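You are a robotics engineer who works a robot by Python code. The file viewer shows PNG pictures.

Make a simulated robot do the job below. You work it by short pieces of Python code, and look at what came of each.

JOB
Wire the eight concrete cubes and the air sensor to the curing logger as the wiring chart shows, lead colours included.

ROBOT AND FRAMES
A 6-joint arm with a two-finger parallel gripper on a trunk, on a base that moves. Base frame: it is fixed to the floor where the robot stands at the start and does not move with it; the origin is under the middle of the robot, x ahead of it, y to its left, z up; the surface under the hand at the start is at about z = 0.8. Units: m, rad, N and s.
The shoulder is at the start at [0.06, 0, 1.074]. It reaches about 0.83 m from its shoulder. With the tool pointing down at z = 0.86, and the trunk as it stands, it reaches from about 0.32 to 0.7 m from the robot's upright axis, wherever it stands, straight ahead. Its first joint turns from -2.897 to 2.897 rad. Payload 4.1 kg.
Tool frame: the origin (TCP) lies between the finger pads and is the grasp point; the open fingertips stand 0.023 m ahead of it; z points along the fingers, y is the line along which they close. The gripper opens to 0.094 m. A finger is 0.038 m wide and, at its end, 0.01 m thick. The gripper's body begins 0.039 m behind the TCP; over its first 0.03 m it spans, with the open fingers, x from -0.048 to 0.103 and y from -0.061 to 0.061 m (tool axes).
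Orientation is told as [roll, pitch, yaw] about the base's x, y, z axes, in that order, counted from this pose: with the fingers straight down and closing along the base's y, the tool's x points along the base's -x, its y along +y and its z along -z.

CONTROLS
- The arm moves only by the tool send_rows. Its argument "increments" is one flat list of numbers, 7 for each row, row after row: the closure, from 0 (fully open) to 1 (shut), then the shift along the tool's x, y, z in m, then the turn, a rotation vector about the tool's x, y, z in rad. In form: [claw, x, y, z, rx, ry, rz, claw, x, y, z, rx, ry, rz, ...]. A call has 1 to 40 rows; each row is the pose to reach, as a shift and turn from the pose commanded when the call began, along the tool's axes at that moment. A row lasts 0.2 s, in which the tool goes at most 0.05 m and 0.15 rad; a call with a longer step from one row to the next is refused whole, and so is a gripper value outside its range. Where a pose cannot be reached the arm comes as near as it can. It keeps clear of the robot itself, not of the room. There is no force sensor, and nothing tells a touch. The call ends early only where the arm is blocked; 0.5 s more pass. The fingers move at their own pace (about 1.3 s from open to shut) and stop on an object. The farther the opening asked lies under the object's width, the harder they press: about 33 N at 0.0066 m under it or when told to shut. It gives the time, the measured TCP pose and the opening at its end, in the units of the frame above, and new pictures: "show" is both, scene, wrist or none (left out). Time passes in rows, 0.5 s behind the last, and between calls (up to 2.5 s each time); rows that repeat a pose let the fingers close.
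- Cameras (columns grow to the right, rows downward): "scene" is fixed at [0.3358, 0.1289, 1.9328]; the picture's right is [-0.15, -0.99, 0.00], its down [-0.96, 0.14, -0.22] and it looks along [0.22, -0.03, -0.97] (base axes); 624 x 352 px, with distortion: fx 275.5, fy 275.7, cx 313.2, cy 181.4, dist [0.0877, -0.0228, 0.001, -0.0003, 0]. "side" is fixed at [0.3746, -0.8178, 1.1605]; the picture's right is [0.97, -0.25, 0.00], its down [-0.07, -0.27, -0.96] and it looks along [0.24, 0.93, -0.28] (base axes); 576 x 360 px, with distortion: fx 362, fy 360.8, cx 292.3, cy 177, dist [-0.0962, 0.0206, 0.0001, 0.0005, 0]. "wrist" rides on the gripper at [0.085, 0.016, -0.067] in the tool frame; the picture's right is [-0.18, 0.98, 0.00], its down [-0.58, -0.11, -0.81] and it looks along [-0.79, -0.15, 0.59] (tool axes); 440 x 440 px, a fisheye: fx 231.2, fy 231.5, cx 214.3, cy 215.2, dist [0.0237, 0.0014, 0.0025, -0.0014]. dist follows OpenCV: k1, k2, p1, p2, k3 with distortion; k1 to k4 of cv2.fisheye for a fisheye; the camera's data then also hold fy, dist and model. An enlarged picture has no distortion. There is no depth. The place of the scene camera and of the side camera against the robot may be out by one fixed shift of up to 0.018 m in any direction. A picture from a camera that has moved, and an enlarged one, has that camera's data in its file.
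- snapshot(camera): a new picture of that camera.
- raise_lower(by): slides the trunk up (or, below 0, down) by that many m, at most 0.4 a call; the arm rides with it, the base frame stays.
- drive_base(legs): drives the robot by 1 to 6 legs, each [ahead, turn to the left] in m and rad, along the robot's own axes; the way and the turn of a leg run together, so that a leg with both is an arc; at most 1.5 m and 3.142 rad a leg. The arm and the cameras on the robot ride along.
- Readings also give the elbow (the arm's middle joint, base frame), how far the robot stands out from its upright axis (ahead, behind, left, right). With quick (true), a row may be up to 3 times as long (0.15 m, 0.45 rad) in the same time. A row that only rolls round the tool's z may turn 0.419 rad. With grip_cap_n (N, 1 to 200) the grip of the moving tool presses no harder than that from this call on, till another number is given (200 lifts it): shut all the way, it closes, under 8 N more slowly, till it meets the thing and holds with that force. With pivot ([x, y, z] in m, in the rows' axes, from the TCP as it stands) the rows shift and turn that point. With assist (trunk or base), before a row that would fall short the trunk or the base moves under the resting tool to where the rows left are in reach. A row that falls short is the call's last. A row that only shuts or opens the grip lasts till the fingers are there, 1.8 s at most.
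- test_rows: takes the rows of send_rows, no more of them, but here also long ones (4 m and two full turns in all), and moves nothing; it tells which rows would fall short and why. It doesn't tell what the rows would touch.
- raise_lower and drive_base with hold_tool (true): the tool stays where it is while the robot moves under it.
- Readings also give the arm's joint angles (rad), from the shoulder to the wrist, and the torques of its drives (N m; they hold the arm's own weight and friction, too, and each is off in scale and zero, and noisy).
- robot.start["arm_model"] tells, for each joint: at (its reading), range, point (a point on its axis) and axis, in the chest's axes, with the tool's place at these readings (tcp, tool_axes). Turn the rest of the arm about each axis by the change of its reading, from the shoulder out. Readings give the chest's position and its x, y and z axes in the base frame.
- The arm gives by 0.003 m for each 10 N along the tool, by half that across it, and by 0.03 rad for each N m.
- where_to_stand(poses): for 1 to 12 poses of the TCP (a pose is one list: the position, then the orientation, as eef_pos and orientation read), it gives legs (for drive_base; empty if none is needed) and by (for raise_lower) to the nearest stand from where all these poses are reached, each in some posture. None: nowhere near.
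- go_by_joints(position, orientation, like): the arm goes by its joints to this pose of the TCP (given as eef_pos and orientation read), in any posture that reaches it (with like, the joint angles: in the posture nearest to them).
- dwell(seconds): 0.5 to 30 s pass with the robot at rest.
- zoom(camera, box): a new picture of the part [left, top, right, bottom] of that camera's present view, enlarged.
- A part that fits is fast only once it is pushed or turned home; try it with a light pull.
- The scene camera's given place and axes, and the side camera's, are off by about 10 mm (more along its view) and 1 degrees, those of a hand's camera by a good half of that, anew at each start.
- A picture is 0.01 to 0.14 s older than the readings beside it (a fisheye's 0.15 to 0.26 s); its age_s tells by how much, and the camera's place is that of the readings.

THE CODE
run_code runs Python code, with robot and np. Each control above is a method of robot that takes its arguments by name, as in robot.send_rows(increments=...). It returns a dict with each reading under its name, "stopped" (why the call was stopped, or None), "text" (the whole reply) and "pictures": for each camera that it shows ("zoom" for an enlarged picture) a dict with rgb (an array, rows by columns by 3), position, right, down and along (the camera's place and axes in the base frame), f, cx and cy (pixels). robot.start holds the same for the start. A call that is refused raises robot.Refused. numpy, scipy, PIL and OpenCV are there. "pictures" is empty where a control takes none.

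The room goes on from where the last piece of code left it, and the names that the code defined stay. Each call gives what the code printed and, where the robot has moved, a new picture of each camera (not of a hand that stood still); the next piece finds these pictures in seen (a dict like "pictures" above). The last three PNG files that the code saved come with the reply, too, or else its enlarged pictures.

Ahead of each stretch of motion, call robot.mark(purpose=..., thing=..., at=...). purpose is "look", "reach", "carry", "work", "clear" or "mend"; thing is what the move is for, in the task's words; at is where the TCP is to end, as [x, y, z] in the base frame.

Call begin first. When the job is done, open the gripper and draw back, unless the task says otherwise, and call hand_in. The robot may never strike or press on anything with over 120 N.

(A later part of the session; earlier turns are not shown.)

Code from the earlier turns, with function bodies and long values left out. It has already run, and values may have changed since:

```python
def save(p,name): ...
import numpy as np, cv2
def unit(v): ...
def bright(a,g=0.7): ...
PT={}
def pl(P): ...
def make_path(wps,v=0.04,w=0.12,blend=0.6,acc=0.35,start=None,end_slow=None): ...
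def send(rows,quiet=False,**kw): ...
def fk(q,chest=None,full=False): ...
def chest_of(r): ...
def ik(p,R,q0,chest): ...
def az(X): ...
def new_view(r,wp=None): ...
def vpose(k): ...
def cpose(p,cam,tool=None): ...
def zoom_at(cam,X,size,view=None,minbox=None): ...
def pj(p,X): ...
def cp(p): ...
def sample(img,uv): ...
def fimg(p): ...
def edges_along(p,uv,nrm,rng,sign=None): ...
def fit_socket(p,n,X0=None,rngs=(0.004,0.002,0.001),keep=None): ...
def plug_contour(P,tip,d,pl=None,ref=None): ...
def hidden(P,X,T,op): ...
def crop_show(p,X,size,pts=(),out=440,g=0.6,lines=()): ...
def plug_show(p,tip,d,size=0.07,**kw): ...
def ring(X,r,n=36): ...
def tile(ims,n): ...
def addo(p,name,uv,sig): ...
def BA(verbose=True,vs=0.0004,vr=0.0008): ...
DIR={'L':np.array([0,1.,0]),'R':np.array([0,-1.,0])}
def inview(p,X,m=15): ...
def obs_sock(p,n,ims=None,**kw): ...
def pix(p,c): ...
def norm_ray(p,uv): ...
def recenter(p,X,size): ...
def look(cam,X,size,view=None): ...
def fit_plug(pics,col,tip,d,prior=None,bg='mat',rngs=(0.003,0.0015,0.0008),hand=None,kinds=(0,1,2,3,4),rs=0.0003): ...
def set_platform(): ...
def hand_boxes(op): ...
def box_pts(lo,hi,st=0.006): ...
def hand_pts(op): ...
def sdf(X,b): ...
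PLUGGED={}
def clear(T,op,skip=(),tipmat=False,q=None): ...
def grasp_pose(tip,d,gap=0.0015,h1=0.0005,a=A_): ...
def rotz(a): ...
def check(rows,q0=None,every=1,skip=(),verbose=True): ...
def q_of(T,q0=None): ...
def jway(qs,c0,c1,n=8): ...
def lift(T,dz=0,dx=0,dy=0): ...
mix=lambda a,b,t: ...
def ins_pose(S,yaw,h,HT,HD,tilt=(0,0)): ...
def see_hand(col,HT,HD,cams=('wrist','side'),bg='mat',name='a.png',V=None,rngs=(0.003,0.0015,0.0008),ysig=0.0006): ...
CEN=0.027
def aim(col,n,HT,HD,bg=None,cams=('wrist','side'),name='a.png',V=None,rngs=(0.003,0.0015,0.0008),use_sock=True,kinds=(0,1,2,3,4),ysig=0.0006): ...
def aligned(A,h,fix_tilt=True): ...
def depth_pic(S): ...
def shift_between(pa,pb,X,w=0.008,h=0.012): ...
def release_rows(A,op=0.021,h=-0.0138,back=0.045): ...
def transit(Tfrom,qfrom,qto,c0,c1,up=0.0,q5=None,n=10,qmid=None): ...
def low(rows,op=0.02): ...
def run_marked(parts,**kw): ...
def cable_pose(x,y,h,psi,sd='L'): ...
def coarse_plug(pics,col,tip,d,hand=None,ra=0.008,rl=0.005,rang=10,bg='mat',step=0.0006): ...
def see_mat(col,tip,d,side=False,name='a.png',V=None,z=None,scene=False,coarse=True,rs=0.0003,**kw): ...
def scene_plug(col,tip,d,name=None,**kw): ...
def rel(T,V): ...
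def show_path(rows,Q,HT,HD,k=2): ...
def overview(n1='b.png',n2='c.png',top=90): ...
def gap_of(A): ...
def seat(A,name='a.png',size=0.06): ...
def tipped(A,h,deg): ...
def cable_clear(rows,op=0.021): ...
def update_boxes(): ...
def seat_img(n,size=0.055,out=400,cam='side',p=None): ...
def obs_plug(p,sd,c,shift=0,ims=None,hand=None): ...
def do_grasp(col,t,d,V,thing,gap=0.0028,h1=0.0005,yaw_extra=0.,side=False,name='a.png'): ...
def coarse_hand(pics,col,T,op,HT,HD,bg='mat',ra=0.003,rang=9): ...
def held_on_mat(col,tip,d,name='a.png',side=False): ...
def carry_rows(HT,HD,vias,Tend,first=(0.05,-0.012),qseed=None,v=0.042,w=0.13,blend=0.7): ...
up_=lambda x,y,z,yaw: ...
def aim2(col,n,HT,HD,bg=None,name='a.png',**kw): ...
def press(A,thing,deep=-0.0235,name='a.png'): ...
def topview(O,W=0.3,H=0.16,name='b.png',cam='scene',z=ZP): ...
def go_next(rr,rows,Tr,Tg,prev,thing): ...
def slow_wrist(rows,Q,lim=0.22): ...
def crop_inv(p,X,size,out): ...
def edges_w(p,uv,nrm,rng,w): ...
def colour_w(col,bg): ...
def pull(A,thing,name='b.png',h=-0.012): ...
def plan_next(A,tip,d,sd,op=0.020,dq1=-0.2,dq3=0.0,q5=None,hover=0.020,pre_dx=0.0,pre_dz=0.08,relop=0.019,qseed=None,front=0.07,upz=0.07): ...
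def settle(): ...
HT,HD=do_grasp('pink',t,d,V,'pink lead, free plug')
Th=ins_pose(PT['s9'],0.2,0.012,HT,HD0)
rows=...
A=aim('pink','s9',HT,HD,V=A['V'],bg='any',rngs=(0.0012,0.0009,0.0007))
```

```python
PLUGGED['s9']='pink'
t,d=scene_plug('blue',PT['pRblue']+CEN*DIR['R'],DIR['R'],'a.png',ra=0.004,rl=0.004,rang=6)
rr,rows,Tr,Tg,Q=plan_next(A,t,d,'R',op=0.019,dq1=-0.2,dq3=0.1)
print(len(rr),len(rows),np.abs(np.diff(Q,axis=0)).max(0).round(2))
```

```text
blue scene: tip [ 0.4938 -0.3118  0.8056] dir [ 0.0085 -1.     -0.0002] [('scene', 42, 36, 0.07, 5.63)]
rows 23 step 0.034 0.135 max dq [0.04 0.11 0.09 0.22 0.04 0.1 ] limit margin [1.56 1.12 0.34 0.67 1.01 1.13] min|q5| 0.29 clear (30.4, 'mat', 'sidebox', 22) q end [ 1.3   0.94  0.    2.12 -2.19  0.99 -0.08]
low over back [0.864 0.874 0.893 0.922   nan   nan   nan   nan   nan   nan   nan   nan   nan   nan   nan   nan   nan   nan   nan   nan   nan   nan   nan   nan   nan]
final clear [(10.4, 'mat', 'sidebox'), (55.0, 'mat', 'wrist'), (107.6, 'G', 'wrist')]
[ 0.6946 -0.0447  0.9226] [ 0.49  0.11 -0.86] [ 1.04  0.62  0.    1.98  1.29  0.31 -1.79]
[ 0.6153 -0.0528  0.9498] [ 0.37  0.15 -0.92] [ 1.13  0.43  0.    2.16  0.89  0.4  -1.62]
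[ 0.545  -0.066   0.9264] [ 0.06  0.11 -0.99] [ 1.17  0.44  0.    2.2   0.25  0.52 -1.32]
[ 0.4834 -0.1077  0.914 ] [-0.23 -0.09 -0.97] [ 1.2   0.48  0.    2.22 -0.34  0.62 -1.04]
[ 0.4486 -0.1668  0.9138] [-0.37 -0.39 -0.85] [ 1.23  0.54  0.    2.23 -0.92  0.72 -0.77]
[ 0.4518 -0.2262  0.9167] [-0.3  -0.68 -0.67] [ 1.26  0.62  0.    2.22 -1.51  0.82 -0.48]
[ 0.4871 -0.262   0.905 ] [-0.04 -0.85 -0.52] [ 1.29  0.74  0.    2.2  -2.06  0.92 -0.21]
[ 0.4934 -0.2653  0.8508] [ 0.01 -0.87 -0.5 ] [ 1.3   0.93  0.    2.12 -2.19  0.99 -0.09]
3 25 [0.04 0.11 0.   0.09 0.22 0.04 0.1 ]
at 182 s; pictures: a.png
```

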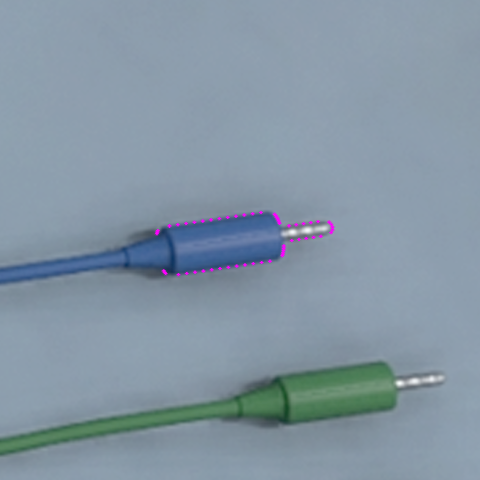

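```python
go_next(rr,rows,Tr,Tg,'pink plug in channel 9','blue lead, right plug')
settle()
t,d,V=see_mat('blue',t,d,side=True)
save(seat_img('s9'),'b.png')
```

```text
t 183.3 rows 3 pos [ 0.712  -0.0401  0.8919] err mm [-1.2  0.5  0.2] rot err deg [-0.08  0.21  0.  ] open 0.0186 
  q [1.012, 0.731, 0.0, 1.904, 1.393, 0.286, -1.88] tau [0.28, -16.13, 0.47, -5.66, 0.02, 0.24, -0.06] chest z 1.114
t 188.8 rows 25 pos [ 0.4941 -0.2672  0.8482] err mm [ 0.7 -1.9 -0.3] rot err deg [-0.1   0.14 -0.09] open 0.0186 
  q [1.302, 0.937, 0.0, 2.11, -2.185, 0.993, -0.091] tau [-0.12, -15.26, 0.38, -2.94, -0.12, 0.99, -0.08] chest z 1.1139
tip [ 0.4937 -0.312   0.8056] dir [ 0.0072 -1.     -0.0004] [('wrist', 36, 20, 0.14, 5.36), ('side', 57, 54, 0.09, 5.58)] 
 in tool: tip [-15.1   0.4  60.2] dir [ 0.4971 -0.0006  0.8677] pose-cmd [ 0.5 -1.9  0.2]
at 189 s; pictures: scene, wrist, side, a.png, b.png
```

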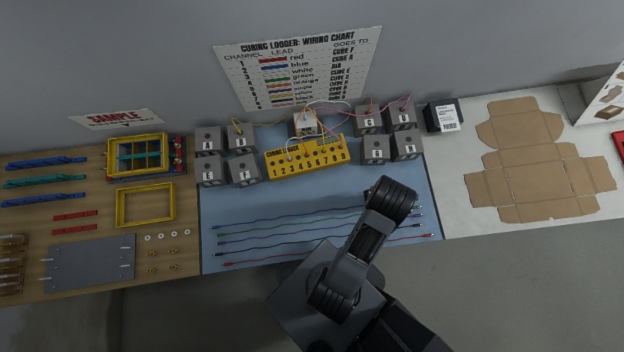

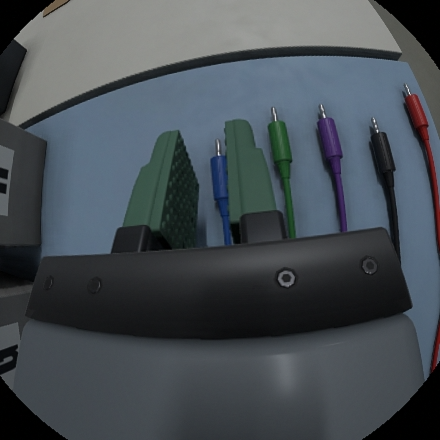

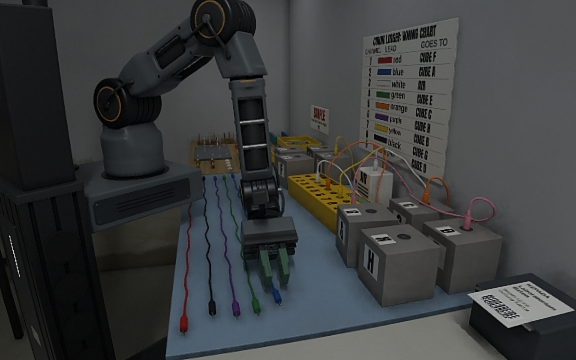

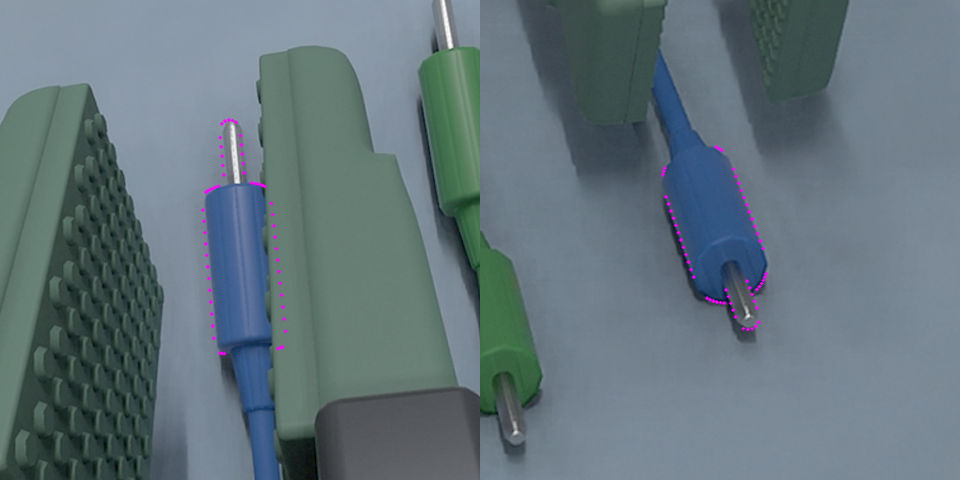

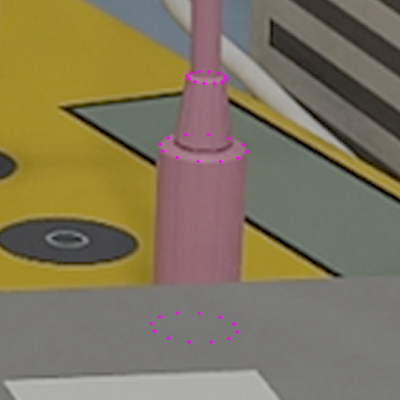

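```python
HT,HD=do_grasp('blue',t,d,V,'blue lead, right plug')
HD0=unit([0.5,0.5*HD[1],0.866])
Th=ins_pose(PT['sA'],0.5,0.012,HT,HD0)
print(clear(ins_pose(PT['sA'],0.5,-0.014,HT,HD0),0.02,skip=['sA']))
rows,Q=carry_rows(HT,HD0,[(0.2,0.02,0.08),up_(0.59,0.12,1.10,0.05),up_(0.64,0.33,1.08,0.4),up_(0.76,0.455,1.03,0.5)],Th)
show_path(rows,Q,HT,HD0,2); print(len(rows),np.abs(np.diff(Q,axis=0)).max(0).round(2))
```

```text
clear [(10.4, 'mat', 'sidebox'), (55.0, 'mat', 'wrist'), (107.4, 'G', 'wrist')]
t 191.3 rows 6 pos [ 0.4941 -0.267   0.8288] err mm [ 1.1 -2.6  0.5] rot err deg [-0.1   0.08  0.08] open 0.0103 
  q [1.302, 1.002, 0.0, 2.079, -2.201, 1.012, -0.059] tau [0.16, -15.65, 0.24, -2.46, -0.1, 1.01, -0.08] chest z 1.1139
[('wrist', 19, 17, 0.05, 5.78)] in tool: tip [ 2.6  0.4 50.6] dir [0.4972 0.0115 0.8676] gap 1.6 pose-cmd [ 0.6 -2.2  0.2]
[(1.7, 'A', 'tip+'), (35.1, 'E', 'camera'), (35.4, 'F', 'camera')]
rows 37 step 0.042 0.13 max dq [0.11 0.14 0.17 0.17 0.03 0.08] limit margin [1.56 0.93 0.21 0.66 1.   2.71] min|q5| 0.51 clear (27.8, 'A', 'tip+', 36) q end [ 0.07  1.13  0.    0.85 -0.08  0.63  0.13]
[ 0.492 -0.31   0.808] [ 0. -1.  0.] [ 1.3   1.    0.    2.09 -2.2   1.01 -0.06]
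[ 0.486 -0.308  0.848] [-0. -1.  0.] [ 1.3   0.86  0.    2.18 -2.18  0.99 -0.1 ]
[ 0.498 -0.284  0.916] [-0.06 -1.    0.01] [ 1.21  0.63  0.    2.26 -1.96  0.94 -0.22]
[ 0.51  -0.236  0.967] [-0.18 -0.98 -0.08] [ 1.08  0.42  0.    2.3  -1.63  0.88 -0.28]
[ 0.52  -0.186  0.991] [-0.27 -0.93 -0.23] [ 0.98  0.26  0.    2.32 -1.35  0.83 -0.28]
[ 0.531 -0.137  1.005] [-0.32 -0.86 -0.41] [ 0.9   0.14  0.    2.34 -1.1   0.79 -0.25]
[ 0.544 -0.087  1.016] [-0.31 -0.75 -0.58] [ 0.83  0.04  0.    2.34 -0.88  0.75 -0.21]
[ 0.557 -0.037  1.029] [-0.28 -0.61 -0.74] [ 0.76 -0.05  0.    2.35 -0.66  0.7  -0.16]
[0.569 0.014 1.047] [-0.21 -0.44 -0.88] [ 0.7  -0.14  0.    2.35 -0.45  0.66 -0.1 ]
[0.58  0.064 1.069] [-0.12 -0.24 -0.96] [ 0.64 -0.22  0.    2.35 -0.25  0.62 -0.04]
[0.59  0.116 1.093] [-0.03 -0.05 -1.  ] [ 0.56 -0.28  0.    2.35 -0.08  0.58  0.05]
[0.607 0.191 1.093] [-0. -0. -1.] [ 0.36 -0.19  0.    2.28 -0.12  0.53  0.2 ]
[0.627 0.275 1.085] [-0. -0. -1.] [ 0.19 -0.03  0.    2.15 -0.17  0.51  0.27]
[0.66  0.349 1.072] [ 0. -0. -1.] [ 0.08  0.17  0.    1.95 -0.16  0.51  0.27]
[0.714 0.407 1.049] [-0.  0. -1.] [ 0.05  0.42  0.    1.67 -0.14  0.54  0.23]
[0.769 0.456 1.017] [ 0.  0. -1.] [ 0.04  0.69  0.    1.34 -0.11  0.6   0.18]
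[0.821 0.48  0.962] [-0.  0. -1.] [ 0.06  0.97  0.    1.02 -0.08  0.64  0.14]
[0.84  0.487 0.921] [-0. -0. -1.] [ 0.07  1.12  0.    0.85 -0.08  0.65  0.13]
[0.84  0.488 0.912] [-0.  0. -1.] [ 0.07  1.13  0.    0.85 -0.08  0.63  0.13]
37 [0.11 0.14 0.   0.17 0.17 0.03 0.08]
at 191 s; pictures: scene, wrist, side, a.png
```

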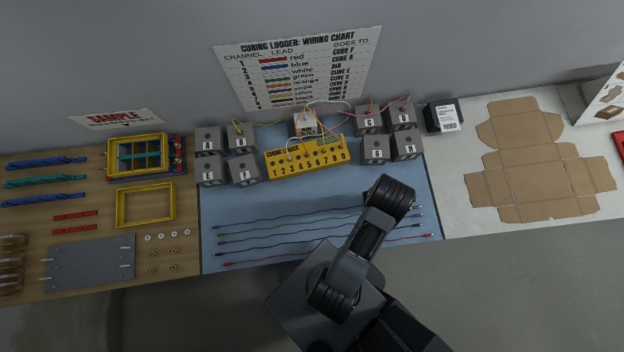

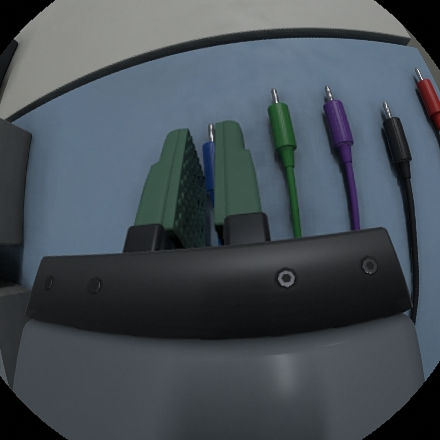

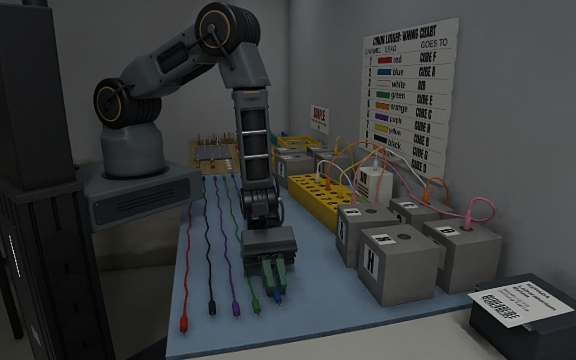

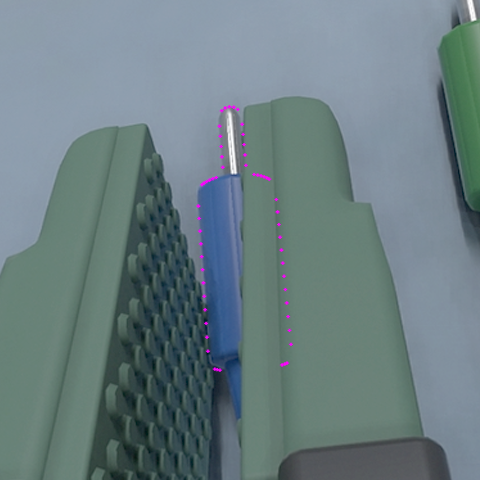

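```python
robot.mark(purpose='carry',thing='blue plug to cube A',at=list(map(float,Th[0])))
send(rows); settle()
A=aim2('blue','sA',HT,HD)
overview()
```

```text
t 199.2 rows 37 pos [0.8195 0.4765 0.9563] err mm [-0.4  0.2 -0.6] rot err deg [ 0.09  0.22 -0.03] open 0.0104 
  q [0.068, 1.131, 0.0, 0.857, -0.073, 0.637, 0.127] tau [0.48, -21.9, 0.37, -8.75, 0.0, -0.55, -0.15] chest z 1.1139
socket n 63 r 12.0 rms 0.09 view shift [-0.3  0.4 -0.2]
tip-socket mm [ 0.46 -0.44 10.73] dir [-0.0428 -0.0334 -0.9985] [('wrist', 20, 18, 0.08, 5.87), ('side', 12, 5, 0.4, 5.85)] 
 in tool: tip [ 2.1 -0.4 51.8] dir [ 0.5415 -0.006   0.8406] pose-cmd [-0.6 -0.1 -0.4]
gap 1.0
at 200 s; pictures: scene, wrist, side, a.png, b.png, c.png
```

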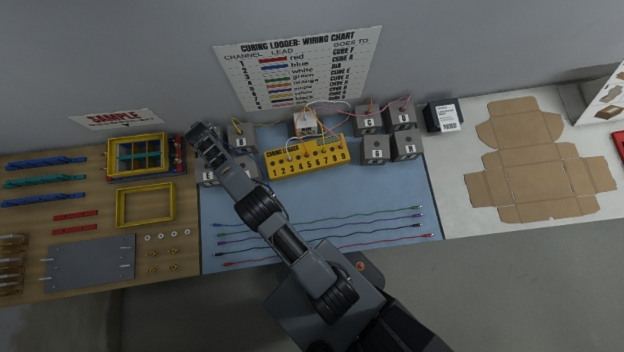

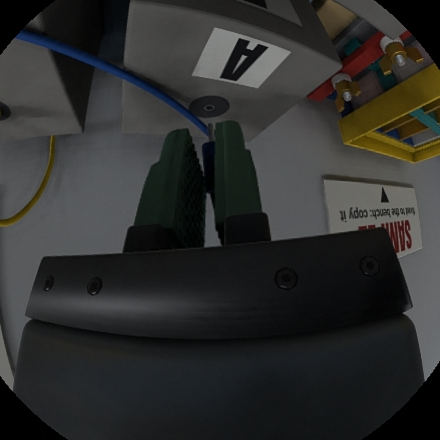

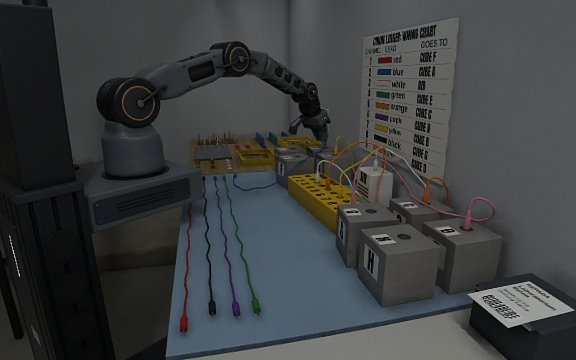

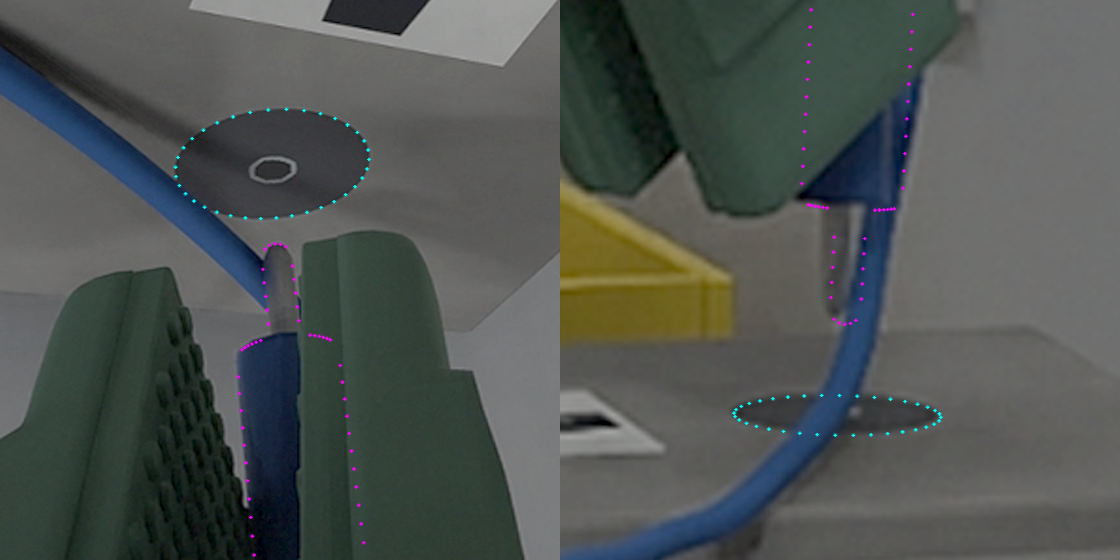

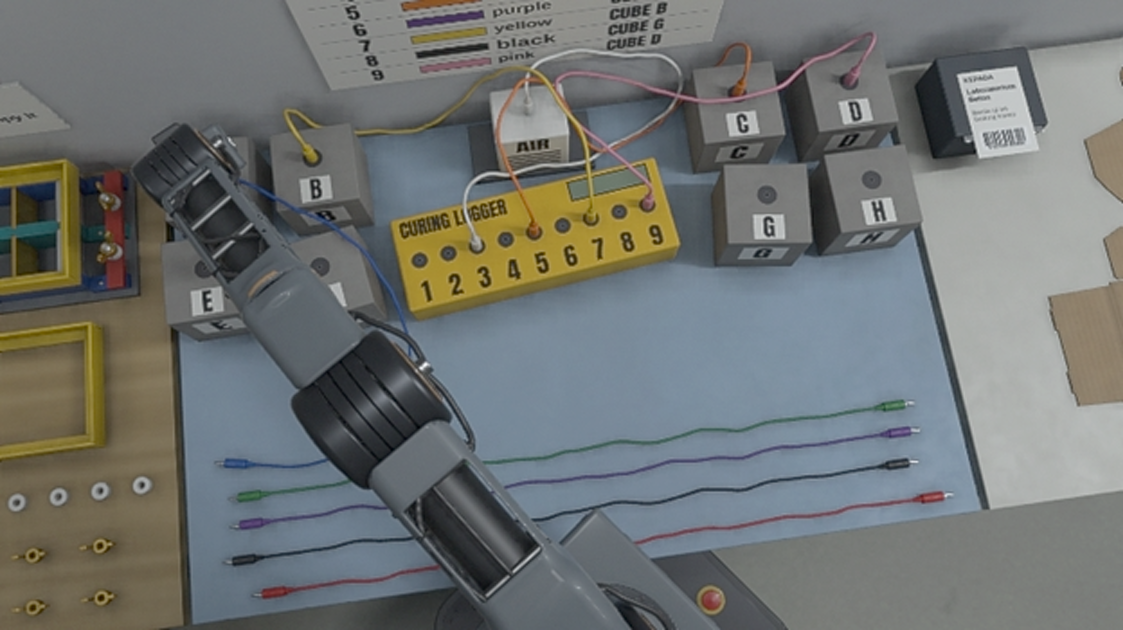

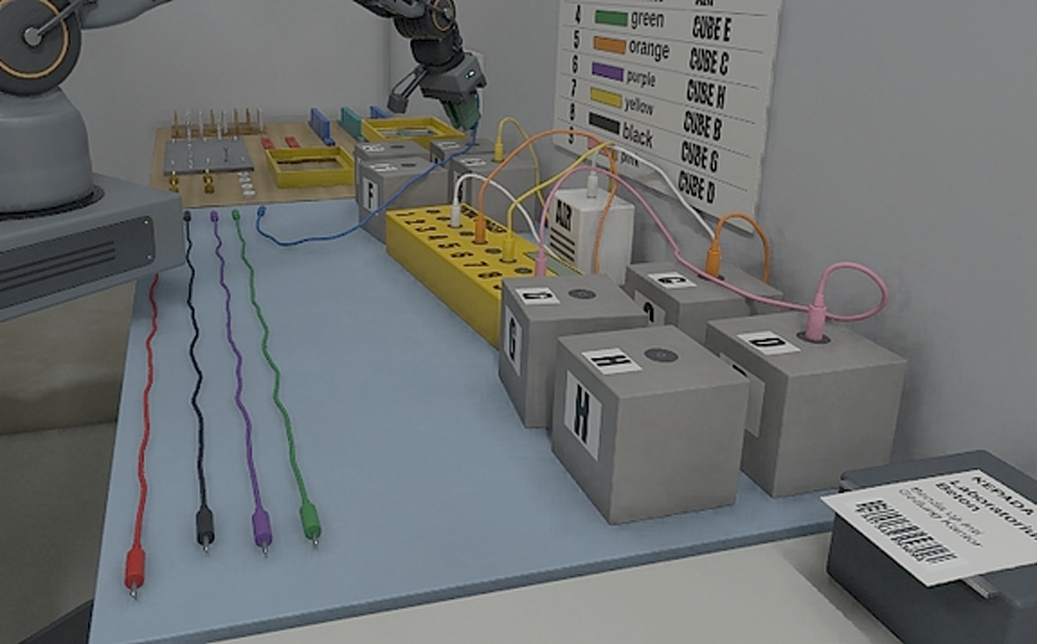

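```python
import types
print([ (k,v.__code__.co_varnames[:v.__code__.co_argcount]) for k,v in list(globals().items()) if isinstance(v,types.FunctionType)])
V=A['V']; S=PT['sA']
pw=look('wrist',S+[0,-0.01,0.012],0.13,V); ps=look('side',S+[0,-0.01,0.03],0.13)
print(pw['rgb'].shape,ps['rgb'].shape)
save(np.hstack([cv2.resize(bright(pw['rgb'],0.7),(660,660),interpolation=cv2.INTER_CUBIC),cv2.resize(bright(ps['rgb'],0.7),None,fx=660/ps['rgb'].shape[0],fy=660/ps['rgb'].shape[0],interpolation=cv2.INTER_CUBIC)[:660]]),'a.png')
```

```text
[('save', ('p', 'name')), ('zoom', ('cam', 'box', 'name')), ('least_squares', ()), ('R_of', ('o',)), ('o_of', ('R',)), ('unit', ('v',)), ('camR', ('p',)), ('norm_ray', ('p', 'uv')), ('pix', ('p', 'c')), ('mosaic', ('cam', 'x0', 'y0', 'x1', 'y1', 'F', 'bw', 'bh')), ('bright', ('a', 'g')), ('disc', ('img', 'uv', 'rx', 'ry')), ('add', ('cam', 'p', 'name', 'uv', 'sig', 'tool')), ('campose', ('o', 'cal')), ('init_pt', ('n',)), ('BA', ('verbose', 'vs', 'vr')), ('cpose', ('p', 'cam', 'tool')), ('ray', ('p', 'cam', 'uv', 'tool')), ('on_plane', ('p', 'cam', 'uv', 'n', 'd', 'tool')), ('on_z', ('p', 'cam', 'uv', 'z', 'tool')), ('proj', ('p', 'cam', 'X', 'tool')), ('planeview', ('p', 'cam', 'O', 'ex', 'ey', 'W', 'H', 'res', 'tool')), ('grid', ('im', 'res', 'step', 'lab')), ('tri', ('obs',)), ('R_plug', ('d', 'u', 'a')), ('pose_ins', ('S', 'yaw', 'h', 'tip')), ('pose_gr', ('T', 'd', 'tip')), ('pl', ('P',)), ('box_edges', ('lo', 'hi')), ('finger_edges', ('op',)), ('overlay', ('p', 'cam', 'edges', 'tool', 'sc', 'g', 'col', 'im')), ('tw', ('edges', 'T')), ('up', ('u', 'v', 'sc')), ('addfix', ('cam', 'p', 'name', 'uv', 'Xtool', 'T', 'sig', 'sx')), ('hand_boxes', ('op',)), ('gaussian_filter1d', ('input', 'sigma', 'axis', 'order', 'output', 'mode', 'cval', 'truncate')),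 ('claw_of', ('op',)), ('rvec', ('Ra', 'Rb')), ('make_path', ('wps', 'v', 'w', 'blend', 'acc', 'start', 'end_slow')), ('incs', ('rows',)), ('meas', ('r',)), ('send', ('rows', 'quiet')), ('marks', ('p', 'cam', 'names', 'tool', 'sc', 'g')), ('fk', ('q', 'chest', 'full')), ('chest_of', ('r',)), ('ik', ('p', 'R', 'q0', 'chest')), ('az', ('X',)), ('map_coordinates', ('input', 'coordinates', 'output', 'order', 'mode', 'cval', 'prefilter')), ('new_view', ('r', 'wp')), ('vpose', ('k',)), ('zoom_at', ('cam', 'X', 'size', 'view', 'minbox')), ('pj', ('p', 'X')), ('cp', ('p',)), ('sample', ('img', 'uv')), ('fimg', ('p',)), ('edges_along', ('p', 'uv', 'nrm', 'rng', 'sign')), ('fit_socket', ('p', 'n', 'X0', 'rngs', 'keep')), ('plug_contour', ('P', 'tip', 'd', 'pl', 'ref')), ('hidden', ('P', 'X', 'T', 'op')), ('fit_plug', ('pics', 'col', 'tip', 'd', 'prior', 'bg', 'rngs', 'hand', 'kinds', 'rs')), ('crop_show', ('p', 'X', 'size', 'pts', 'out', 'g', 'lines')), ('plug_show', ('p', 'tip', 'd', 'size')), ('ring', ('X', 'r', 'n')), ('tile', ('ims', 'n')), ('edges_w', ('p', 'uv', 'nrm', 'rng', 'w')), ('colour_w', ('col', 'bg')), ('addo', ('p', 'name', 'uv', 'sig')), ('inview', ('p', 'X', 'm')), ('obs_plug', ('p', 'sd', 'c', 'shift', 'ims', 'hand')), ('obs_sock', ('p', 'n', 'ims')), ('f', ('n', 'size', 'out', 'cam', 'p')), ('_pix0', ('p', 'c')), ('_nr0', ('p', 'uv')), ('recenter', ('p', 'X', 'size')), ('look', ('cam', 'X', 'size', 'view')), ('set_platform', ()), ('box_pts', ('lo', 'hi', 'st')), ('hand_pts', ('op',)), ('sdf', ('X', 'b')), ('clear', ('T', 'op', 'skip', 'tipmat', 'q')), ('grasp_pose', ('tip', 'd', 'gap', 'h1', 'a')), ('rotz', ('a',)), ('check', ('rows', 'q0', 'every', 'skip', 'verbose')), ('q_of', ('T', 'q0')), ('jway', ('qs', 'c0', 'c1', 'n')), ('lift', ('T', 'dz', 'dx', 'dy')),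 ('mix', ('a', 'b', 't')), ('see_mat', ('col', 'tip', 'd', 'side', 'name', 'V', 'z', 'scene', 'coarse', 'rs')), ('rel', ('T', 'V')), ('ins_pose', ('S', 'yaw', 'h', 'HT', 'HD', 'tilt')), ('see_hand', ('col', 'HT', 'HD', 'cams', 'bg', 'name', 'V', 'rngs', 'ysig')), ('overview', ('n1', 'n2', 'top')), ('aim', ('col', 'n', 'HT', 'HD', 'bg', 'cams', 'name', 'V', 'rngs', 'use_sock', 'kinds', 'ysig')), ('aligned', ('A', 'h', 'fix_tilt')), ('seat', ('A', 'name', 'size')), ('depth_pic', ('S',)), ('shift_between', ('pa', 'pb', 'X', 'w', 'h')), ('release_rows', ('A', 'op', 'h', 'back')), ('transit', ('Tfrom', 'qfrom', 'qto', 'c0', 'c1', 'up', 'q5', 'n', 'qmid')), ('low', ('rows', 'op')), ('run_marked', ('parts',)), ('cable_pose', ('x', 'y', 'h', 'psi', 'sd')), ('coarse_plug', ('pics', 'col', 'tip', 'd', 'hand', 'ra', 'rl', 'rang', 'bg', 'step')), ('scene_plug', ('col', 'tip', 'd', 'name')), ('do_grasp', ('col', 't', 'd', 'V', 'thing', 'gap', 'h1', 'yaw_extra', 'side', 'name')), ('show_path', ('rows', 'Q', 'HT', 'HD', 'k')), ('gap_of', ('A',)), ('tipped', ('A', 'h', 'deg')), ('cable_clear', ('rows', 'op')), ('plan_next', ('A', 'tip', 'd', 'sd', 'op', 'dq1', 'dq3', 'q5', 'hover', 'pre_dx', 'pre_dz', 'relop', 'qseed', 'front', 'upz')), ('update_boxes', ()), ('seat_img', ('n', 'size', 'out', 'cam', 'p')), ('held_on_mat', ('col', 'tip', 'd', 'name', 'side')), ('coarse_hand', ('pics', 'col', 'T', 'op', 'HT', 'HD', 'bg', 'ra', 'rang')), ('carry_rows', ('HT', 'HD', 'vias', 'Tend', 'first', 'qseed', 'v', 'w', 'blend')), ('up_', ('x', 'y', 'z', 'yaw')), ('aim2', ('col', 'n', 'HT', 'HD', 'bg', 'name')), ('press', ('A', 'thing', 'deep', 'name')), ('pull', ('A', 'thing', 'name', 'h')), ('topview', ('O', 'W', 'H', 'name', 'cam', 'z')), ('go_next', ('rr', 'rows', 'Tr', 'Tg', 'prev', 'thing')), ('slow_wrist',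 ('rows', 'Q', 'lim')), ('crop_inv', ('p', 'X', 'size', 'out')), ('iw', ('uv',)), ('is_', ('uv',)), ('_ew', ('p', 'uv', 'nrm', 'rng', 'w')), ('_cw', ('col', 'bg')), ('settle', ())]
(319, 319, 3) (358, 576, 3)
at 200 s; pictures: a.png
```

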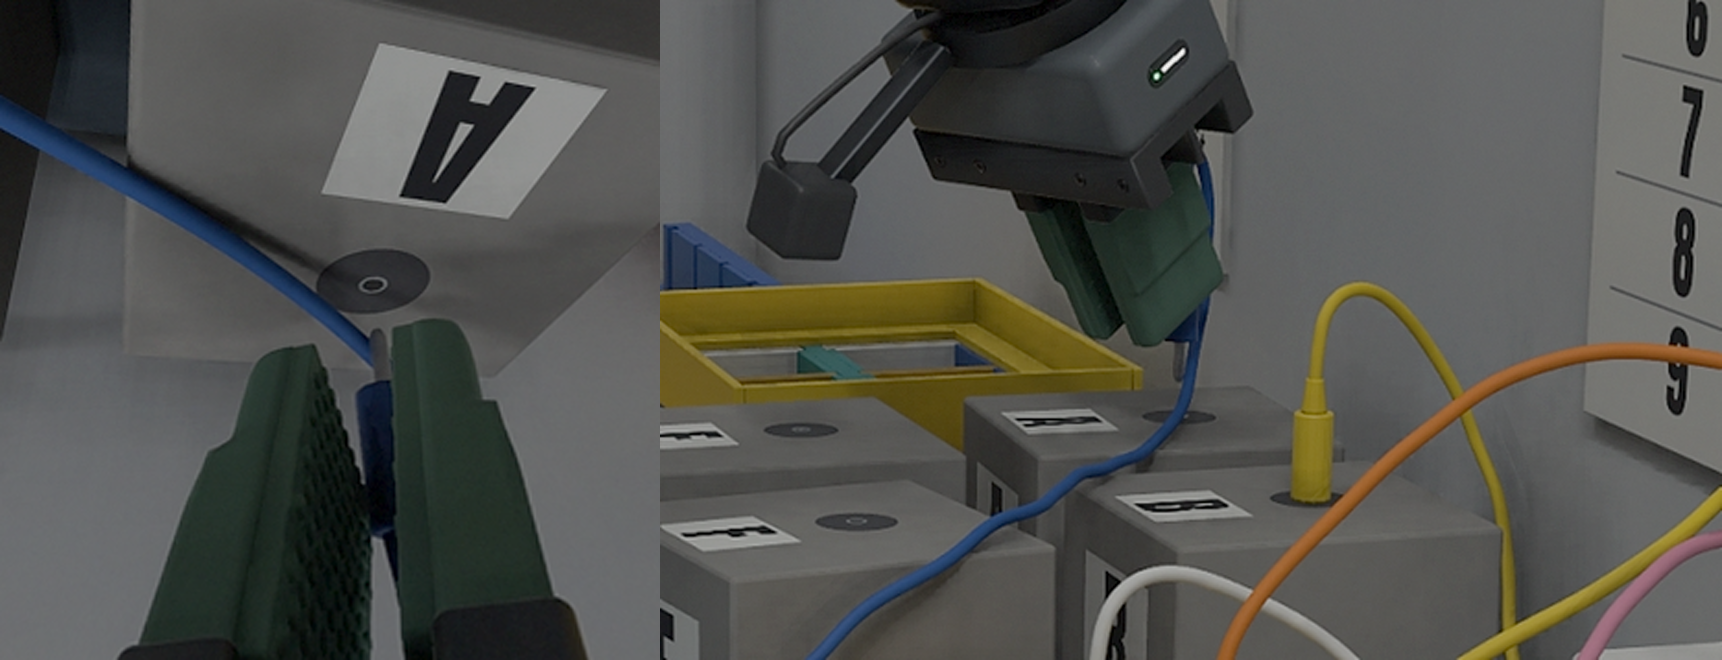

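```python
from scipy.optimize import least_squares as lsq
uw=(np.array([(0,115),(60,147),(130,185),(200,225),(260,265),(320,312),(365,352)])+0.5)*319/660-0.5
us=(np.array([(980,540),(1020,515),(1060,490),(1085,472),(1110,466),(1140,452),(1165,432),(1182,405),(1192,365),(1198,320),(1207,250),(1210,200)])-[660,0]+0.5)*358/660-0.5
ss=np.concatenate([np.linspace(us[i],us[i+1],30) for i in range(len(us)-1)])
T=vpose(V); Xs=[]
for u in uw:
    best=None
    for s_ in ss[::3]:
        o=lsq(lambda X:np.r_[pj(pw,X[None])[0]-u,pj(ps,X[None])[0]-s_],S)
        if best is None or o.cost<best.cost: best=o
    Xs.append(best.x); print(((best.x-S)*1000).round(1),round(best.cost,2),'in yaw frame',(rotz(-0.5)@(best.x-S)*1000).round(1))
A=aim('blue','sA',HT,HD,V=V,bg='any',rngs=(0.001,0.0008,0.0006),kinds=(0,1,2,3,4)); print(gap_of(A))
```

```text
[-36.8 -65.2   2.4] 0.02 in yaw frame [-63.6 -39.5   2.4]
[-31.8 -57.9   2.2] 0.0 in yaw frame [-55.7 -35.6   2.2]
[-25.3 -48.1   2.4] 0.06 in yaw frame [-45.3 -30.1   2.4]
[-17.5 -36.7   2.9] 0.06 in yaw frame [-32.9 -23.8   2.9]
[-10.6 -25.3   5.1] 0.06 in yaw frame [-21.4 -17.1   5.1]
[ -2.8 -12.6   9.4] 0.28 in yaw frame [-8.5 -9.7  9.4]
[ 2.4 -2.6 15.1] 0.0 in yaw frame [ 0.9 -3.4 15.1]
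socket n 63 r 12.0 rms 0.09 view shift [-0.3  0.4 -0.2]
tip-socket mm [-0.43 -0.47 11.3 ] dir [-0.0102 -0.0085 -0.9999] [('wrist', 20, 20, 0.05, 5.82), ('side', 13, 9, 0.17, 5.8)] 
 in tool: tip [ 2.5 -0.  50.9] dir [0.5071 0.0003 0.8619] pose-cmd [-0.6 -0.1 -0.4]
0.0016810724897661975
at 200 s; pictures: a.png
```

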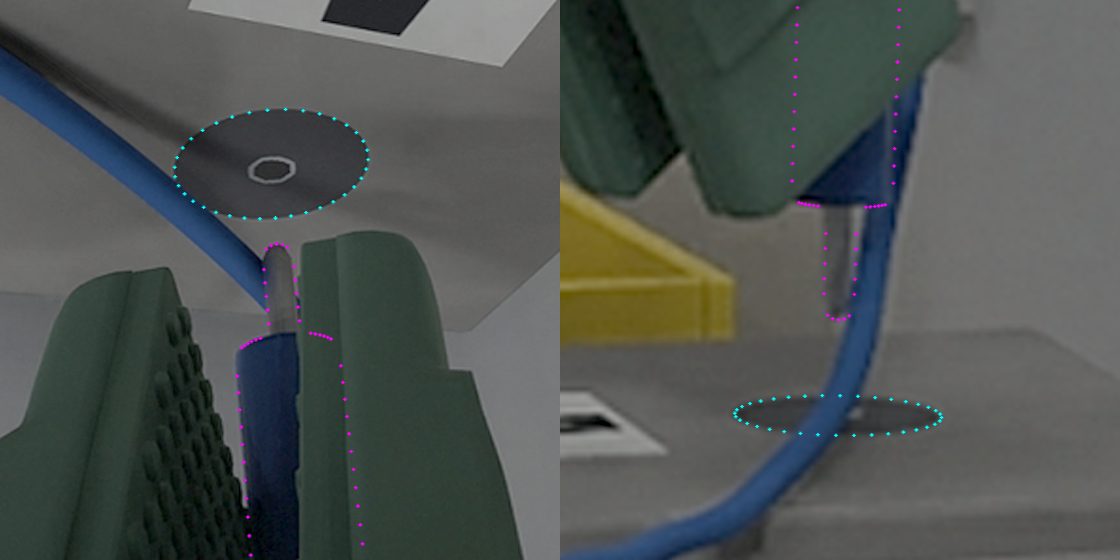

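```python
Th=ins_pose(PT['sA'],0.0,0.009,A['ht'],A['hd'])
print(clear(ins_pose(PT['sA'],0.0,-0.014,A['ht'],A['hd']),0.02,skip=['sA']))
rows=make_path([(*ins_pose(PT['sA'],y,0.012-0.003*(0.5-y)/0.5,A['ht'],A['hd']),1.0) for y in (0.375,0.25,0.125,0.0)],w=0.11,blend=0.6)
Q=check(rows,skip=['sA']); print(len(rows))
robot.mark(purpose='carry',thing='blue plug to cube A, finger clear of its cable',at=list(map(float,Th[0])))
send(rows); settle()
HT,HD=A['ht'],A['hd']
A=aim('blue','sA',HT,HD,bg='any',rngs=(0.0014,0.0009,0.0006)); print(gap_of(A))
pw=look('wrist',S+[0,-0.01,0.012],0.13,A['V']); ps=look('side',S+[0,-0.01,0.03],0.13)
save(np.hstack([cv2.resize(bright(pw['rgb'],0.7),(660,660),interpolation=cv2.INTER_CUBIC),cv2.resize(bright(ps['rgb'],0.7),None,fx=660/ps['rgb'].shape[0],fy=660/ps['rgb'].shape[0],interpolation=cv2.INTER_CUBIC)[:660]]),'b.png')
```

```text
[(1.9, 'A', 'tip+'), (34.3, 'E', 'camera'), (50.6, 'wall', 'tip+')]
rows 7 step 0.003 0.112 max dq [0.02 0.04 0.07 0.09 0.07 0.19] limit margin [2.79 0.8  0.59 2.44 1.14 2.13] min|q5| 0.63 clear (24.9, 'A', 'tip+', 5) q end [-0.02  1.26  0.    0.63 -0.42  0.87  0.88]
7
t 201.5 rows 7 pos [0.8156 0.4867 0.9533] err mm [-0.8 -0.9 -0.6] rot err deg [-0.08 -0.01  0.23] open 0.0104 
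  q [-0.014, 1.244, 0.0, 0.649, -0.424, 0.857, 0.874] tau [0.32, -22.8, 0.41, -8.22, -0.38, -0.45, -0.15] chest z 1.114
socket n 72 r 12.01 rms 0.07 view shift [ 0.1  1.7 -0.2]
tip-socket mm [-0.84 -0.34  8.94] dir [ 0.0137 -0.0011 -0.9999] [('wrist', 20, 20, 0.05, 5.77), ('side', 22, 22, 0.05, 5.79)] 
 in tool: tip [ 2.8  0.  50.4] dir [ 0.4951 -0.0006  0.8688] pose-cmd [-0.3 -0.5 -0.3]
0.0017794737428107519
at 202 s; pictures: scene, wrist, side, a.png, b.png
```

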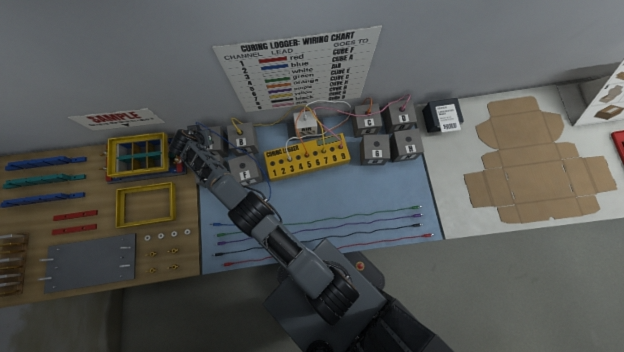

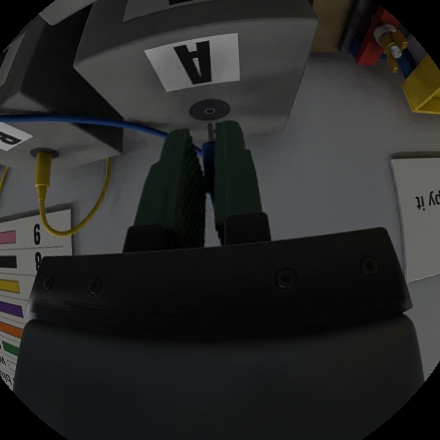

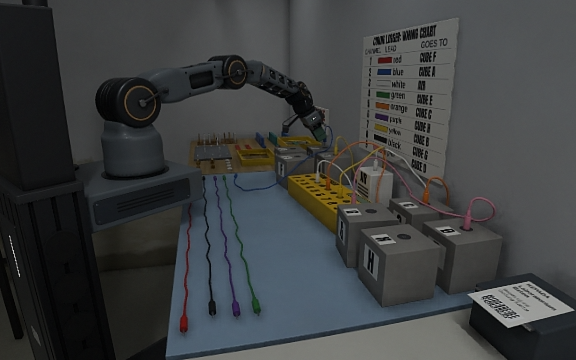

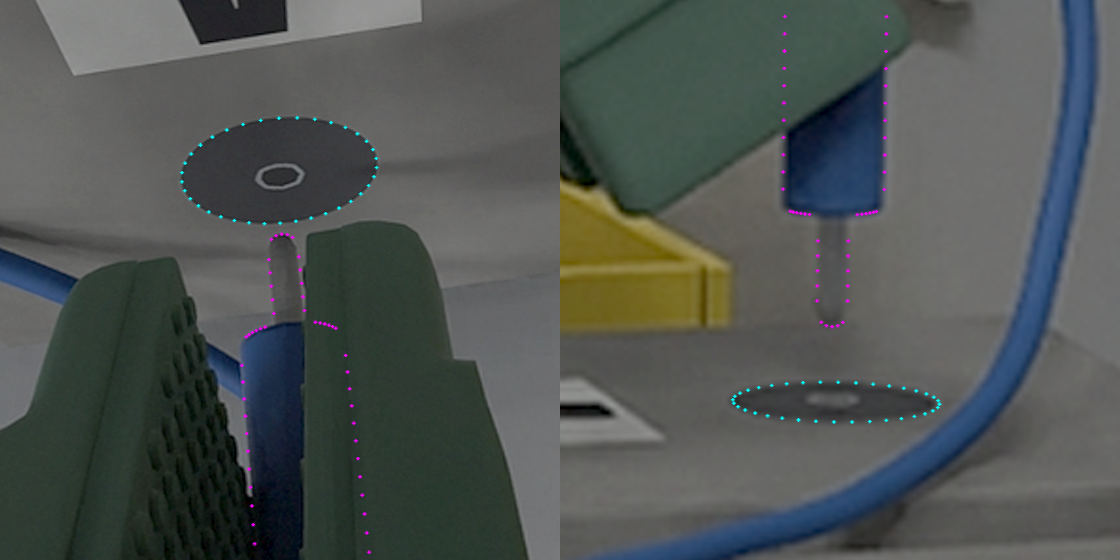

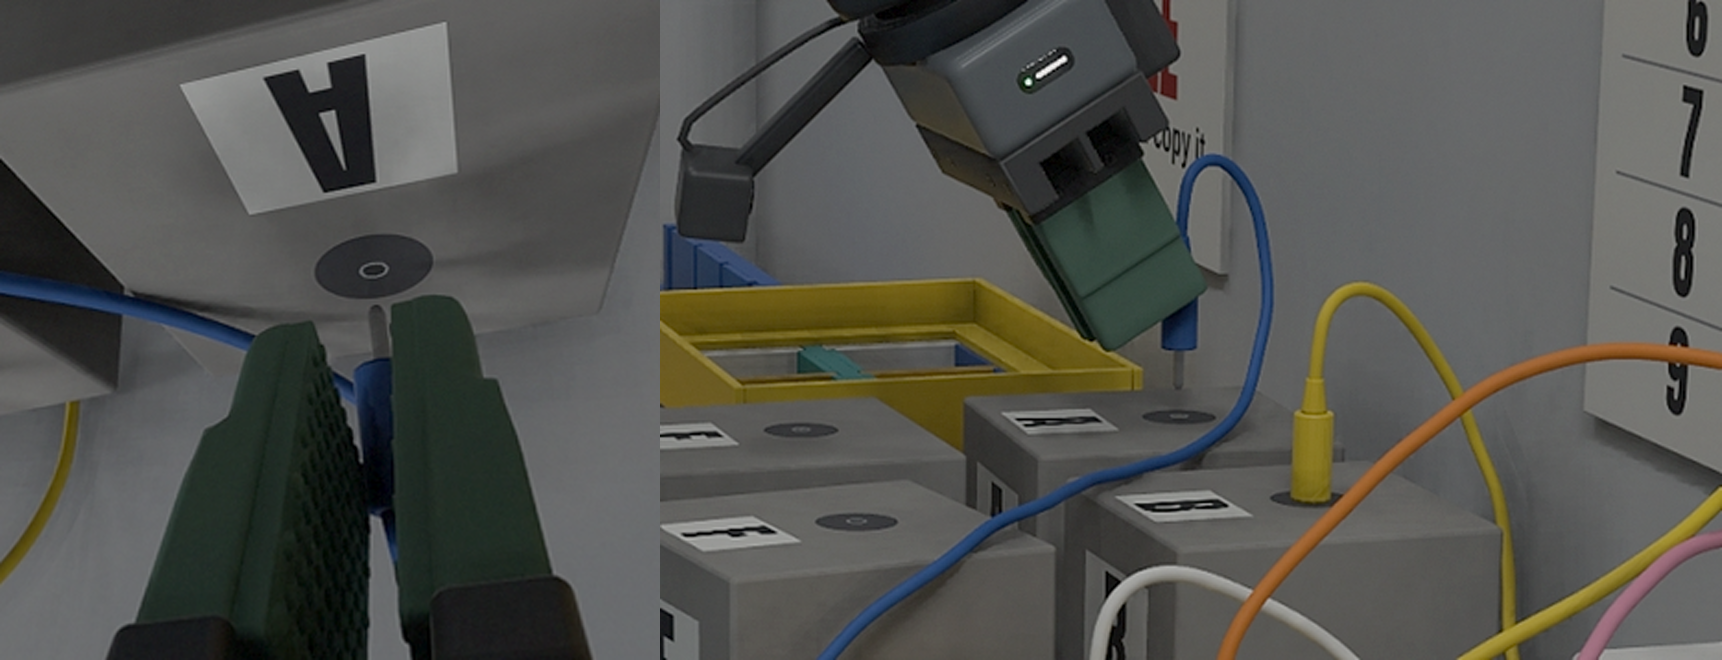

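```python
if press(A,'blue plug in cube A'): pull(A,'blue plug in cube A')
```

```text
t 203.6 rows 6 pos [0.8171 0.4875 0.939 ] err mm [-0.8 -0.4  0.7] rot err deg [-0.04 -0.17 -0.17] open 0.0104 
  q [-0.012, 1.293, 0.0, 0.595, -0.414, 0.873, 0.871] tau [-0.18, -20.97, 0.32, -7.15, -0.25, -0.32, -0.04] chest z 1.114
lag at entry 1.0
t 204.9 rows 5 pos [0.8175 0.4875 0.9294] err mm [-0.4 -0.4  7.6] rot err deg [ 0.15 -0.86 -0.29] open 0.0101 
  q [-0.014, 1.312, 0.0, 0.593, -0.429, 0.85, 0.89] tau [-0.65, -12.96, 0.46, -3.66, 0.41, -0.17, -0.09] chest z 1.1131
tip by hand pose, rel socket [  0.9  -0.5 -14.6]
t 206.7 rows 4 pos [0.818  0.4875 0.9299] err mm [ 0.1 -0.4 -3.4] rot err deg [-0.04  0.12 -0.17] open 0.01 
  q [-0.012, 1.309, 0.0, 0.588, -0.41, 0.866, 0.871] tau [0.83, -24.89, 0.57, -9.71, -0.58, -0.27, -0.15] chest z 1.1145
tip by hand pose, rel socket [  0.   -0.5 -13.6]
rose in pull 0.5
at 207 s; pictures: scene, wrist, side, a.png, b.png
```

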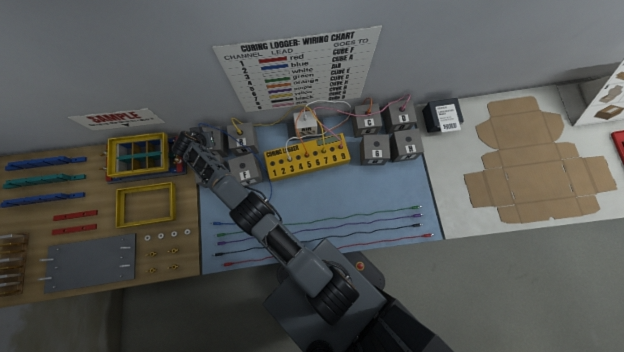

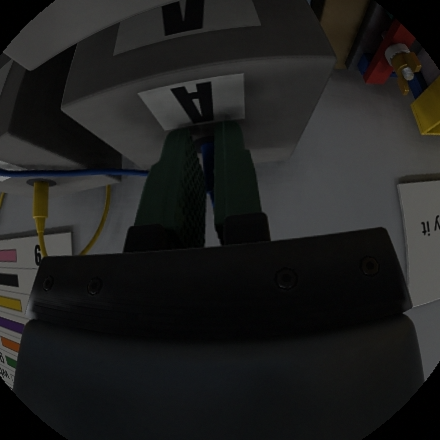

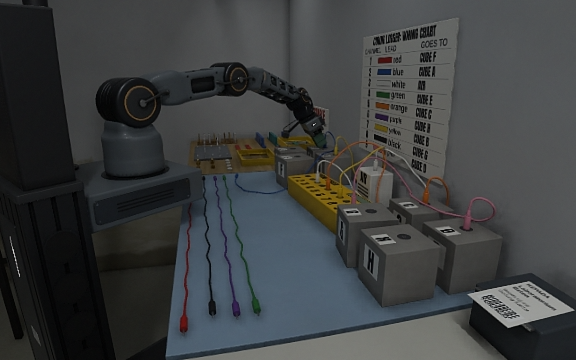

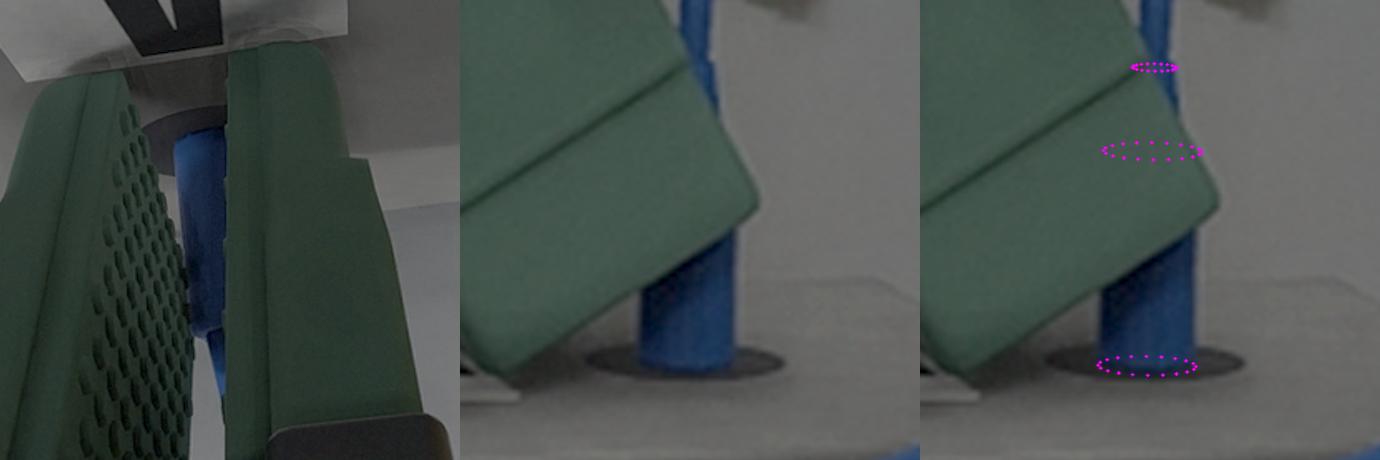

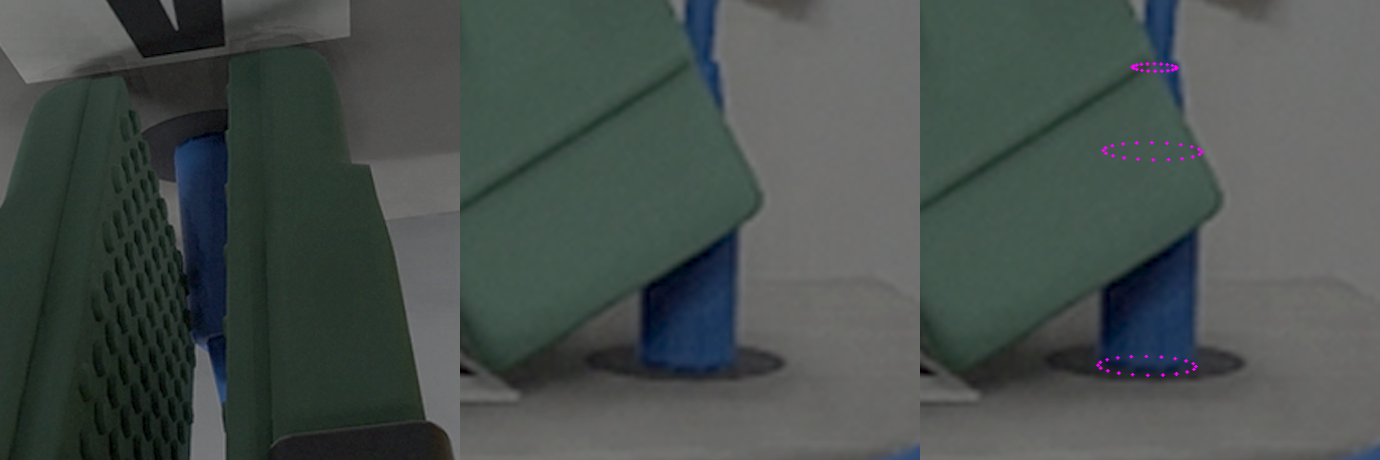

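```python
PLUGGED['sA']='blue'
t,d=scene_plug('blue',PT['pLblue']+CEN*DIR['L']+[0.008,0,0],rotz(-0.1)@DIR['L'],'a.png',ra=0.012,rl=0.012,rang=12)
rr,rows,Tr,Tg,Q=plan_next(A,t,d,'L',op=0.019,dq1=-0.2)
print(len(rr),len(rows),np.abs(np.diff(Q,axis=0)).max(0).round(2))
overview()
```

```text
blue scene: tip [0.5058 0.5295 0.8056] dir [ 0.1771  0.9842 -0.0002] [('scene', 42, 37, 0.05, 5.63)]
rows 24 step 0.035 0.138 max dq [0.03 0.16 0.2  0.17 0.04 0.06] limit margin [2.74 0.75 0.41 0.39 1.04 2.  ] min|q5| 0.78 clear (30.4, 'mat', 'sidebox', 23) q end [-0.12  0.94  0.    2.1   2.48  0.97  0.07]
low over back [0.904 0.914 0.934 0.955 0.964 0.958 0.955 0.956 1.018   nan   nan   nan   nan   nan   nan   nan   nan   nan   nan   nan   nan   nan   nan   nan   nan   nan]
final clear [(10.4, 'mat', 'sidebox'), (55.0, 'mat', 'wrist'), (95.5, 'F', 'body')]
[0.7978 0.4879 0.9637] [ 0.49  0.   -0.87] [-0.03  1.15  0.    0.79 -0.44  0.83  0.92]
[0.7101 0.4919 0.9881] [ 0.34  0.06 -0.94] [-0.09  0.88  0.    1.19 -0.26  0.78  0.96]
[0.6313 0.5049 0.9696] [ 0.03  0.23 -0.97] [-0.09  0.81  0.    1.37  0.22  0.8   0.82]
[0.5622 0.5209 0.964 ] [-0.22  0.44 -0.87] [-0.1   0.75  0.    1.55  0.7   0.81  0.68]
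[0.5145 0.5334 0.9635] [-0.31  0.65 -0.69] [-0.1   0.72  0.    1.74  1.2   0.83  0.53]
[0.4947 0.5319 0.9546] [-0.21  0.82 -0.53] [-0.11  0.71  0.    1.92  1.71  0.85  0.37]
[0.4953 0.5043 0.9259] [ 0.03  0.88 -0.48] [-0.12  0.73  0.    2.11  2.22  0.87  0.22]
[0.4976 0.4838 0.8641] [ 0.15  0.85 -0.5 ] [-0.12  0.89  0.    2.12  2.47  0.95  0.09]
3 26 [0.03 0.16 0.   0.2  0.17 0.04 0.06]
at 207 s; pictures: a.png, b.png, c.png
```

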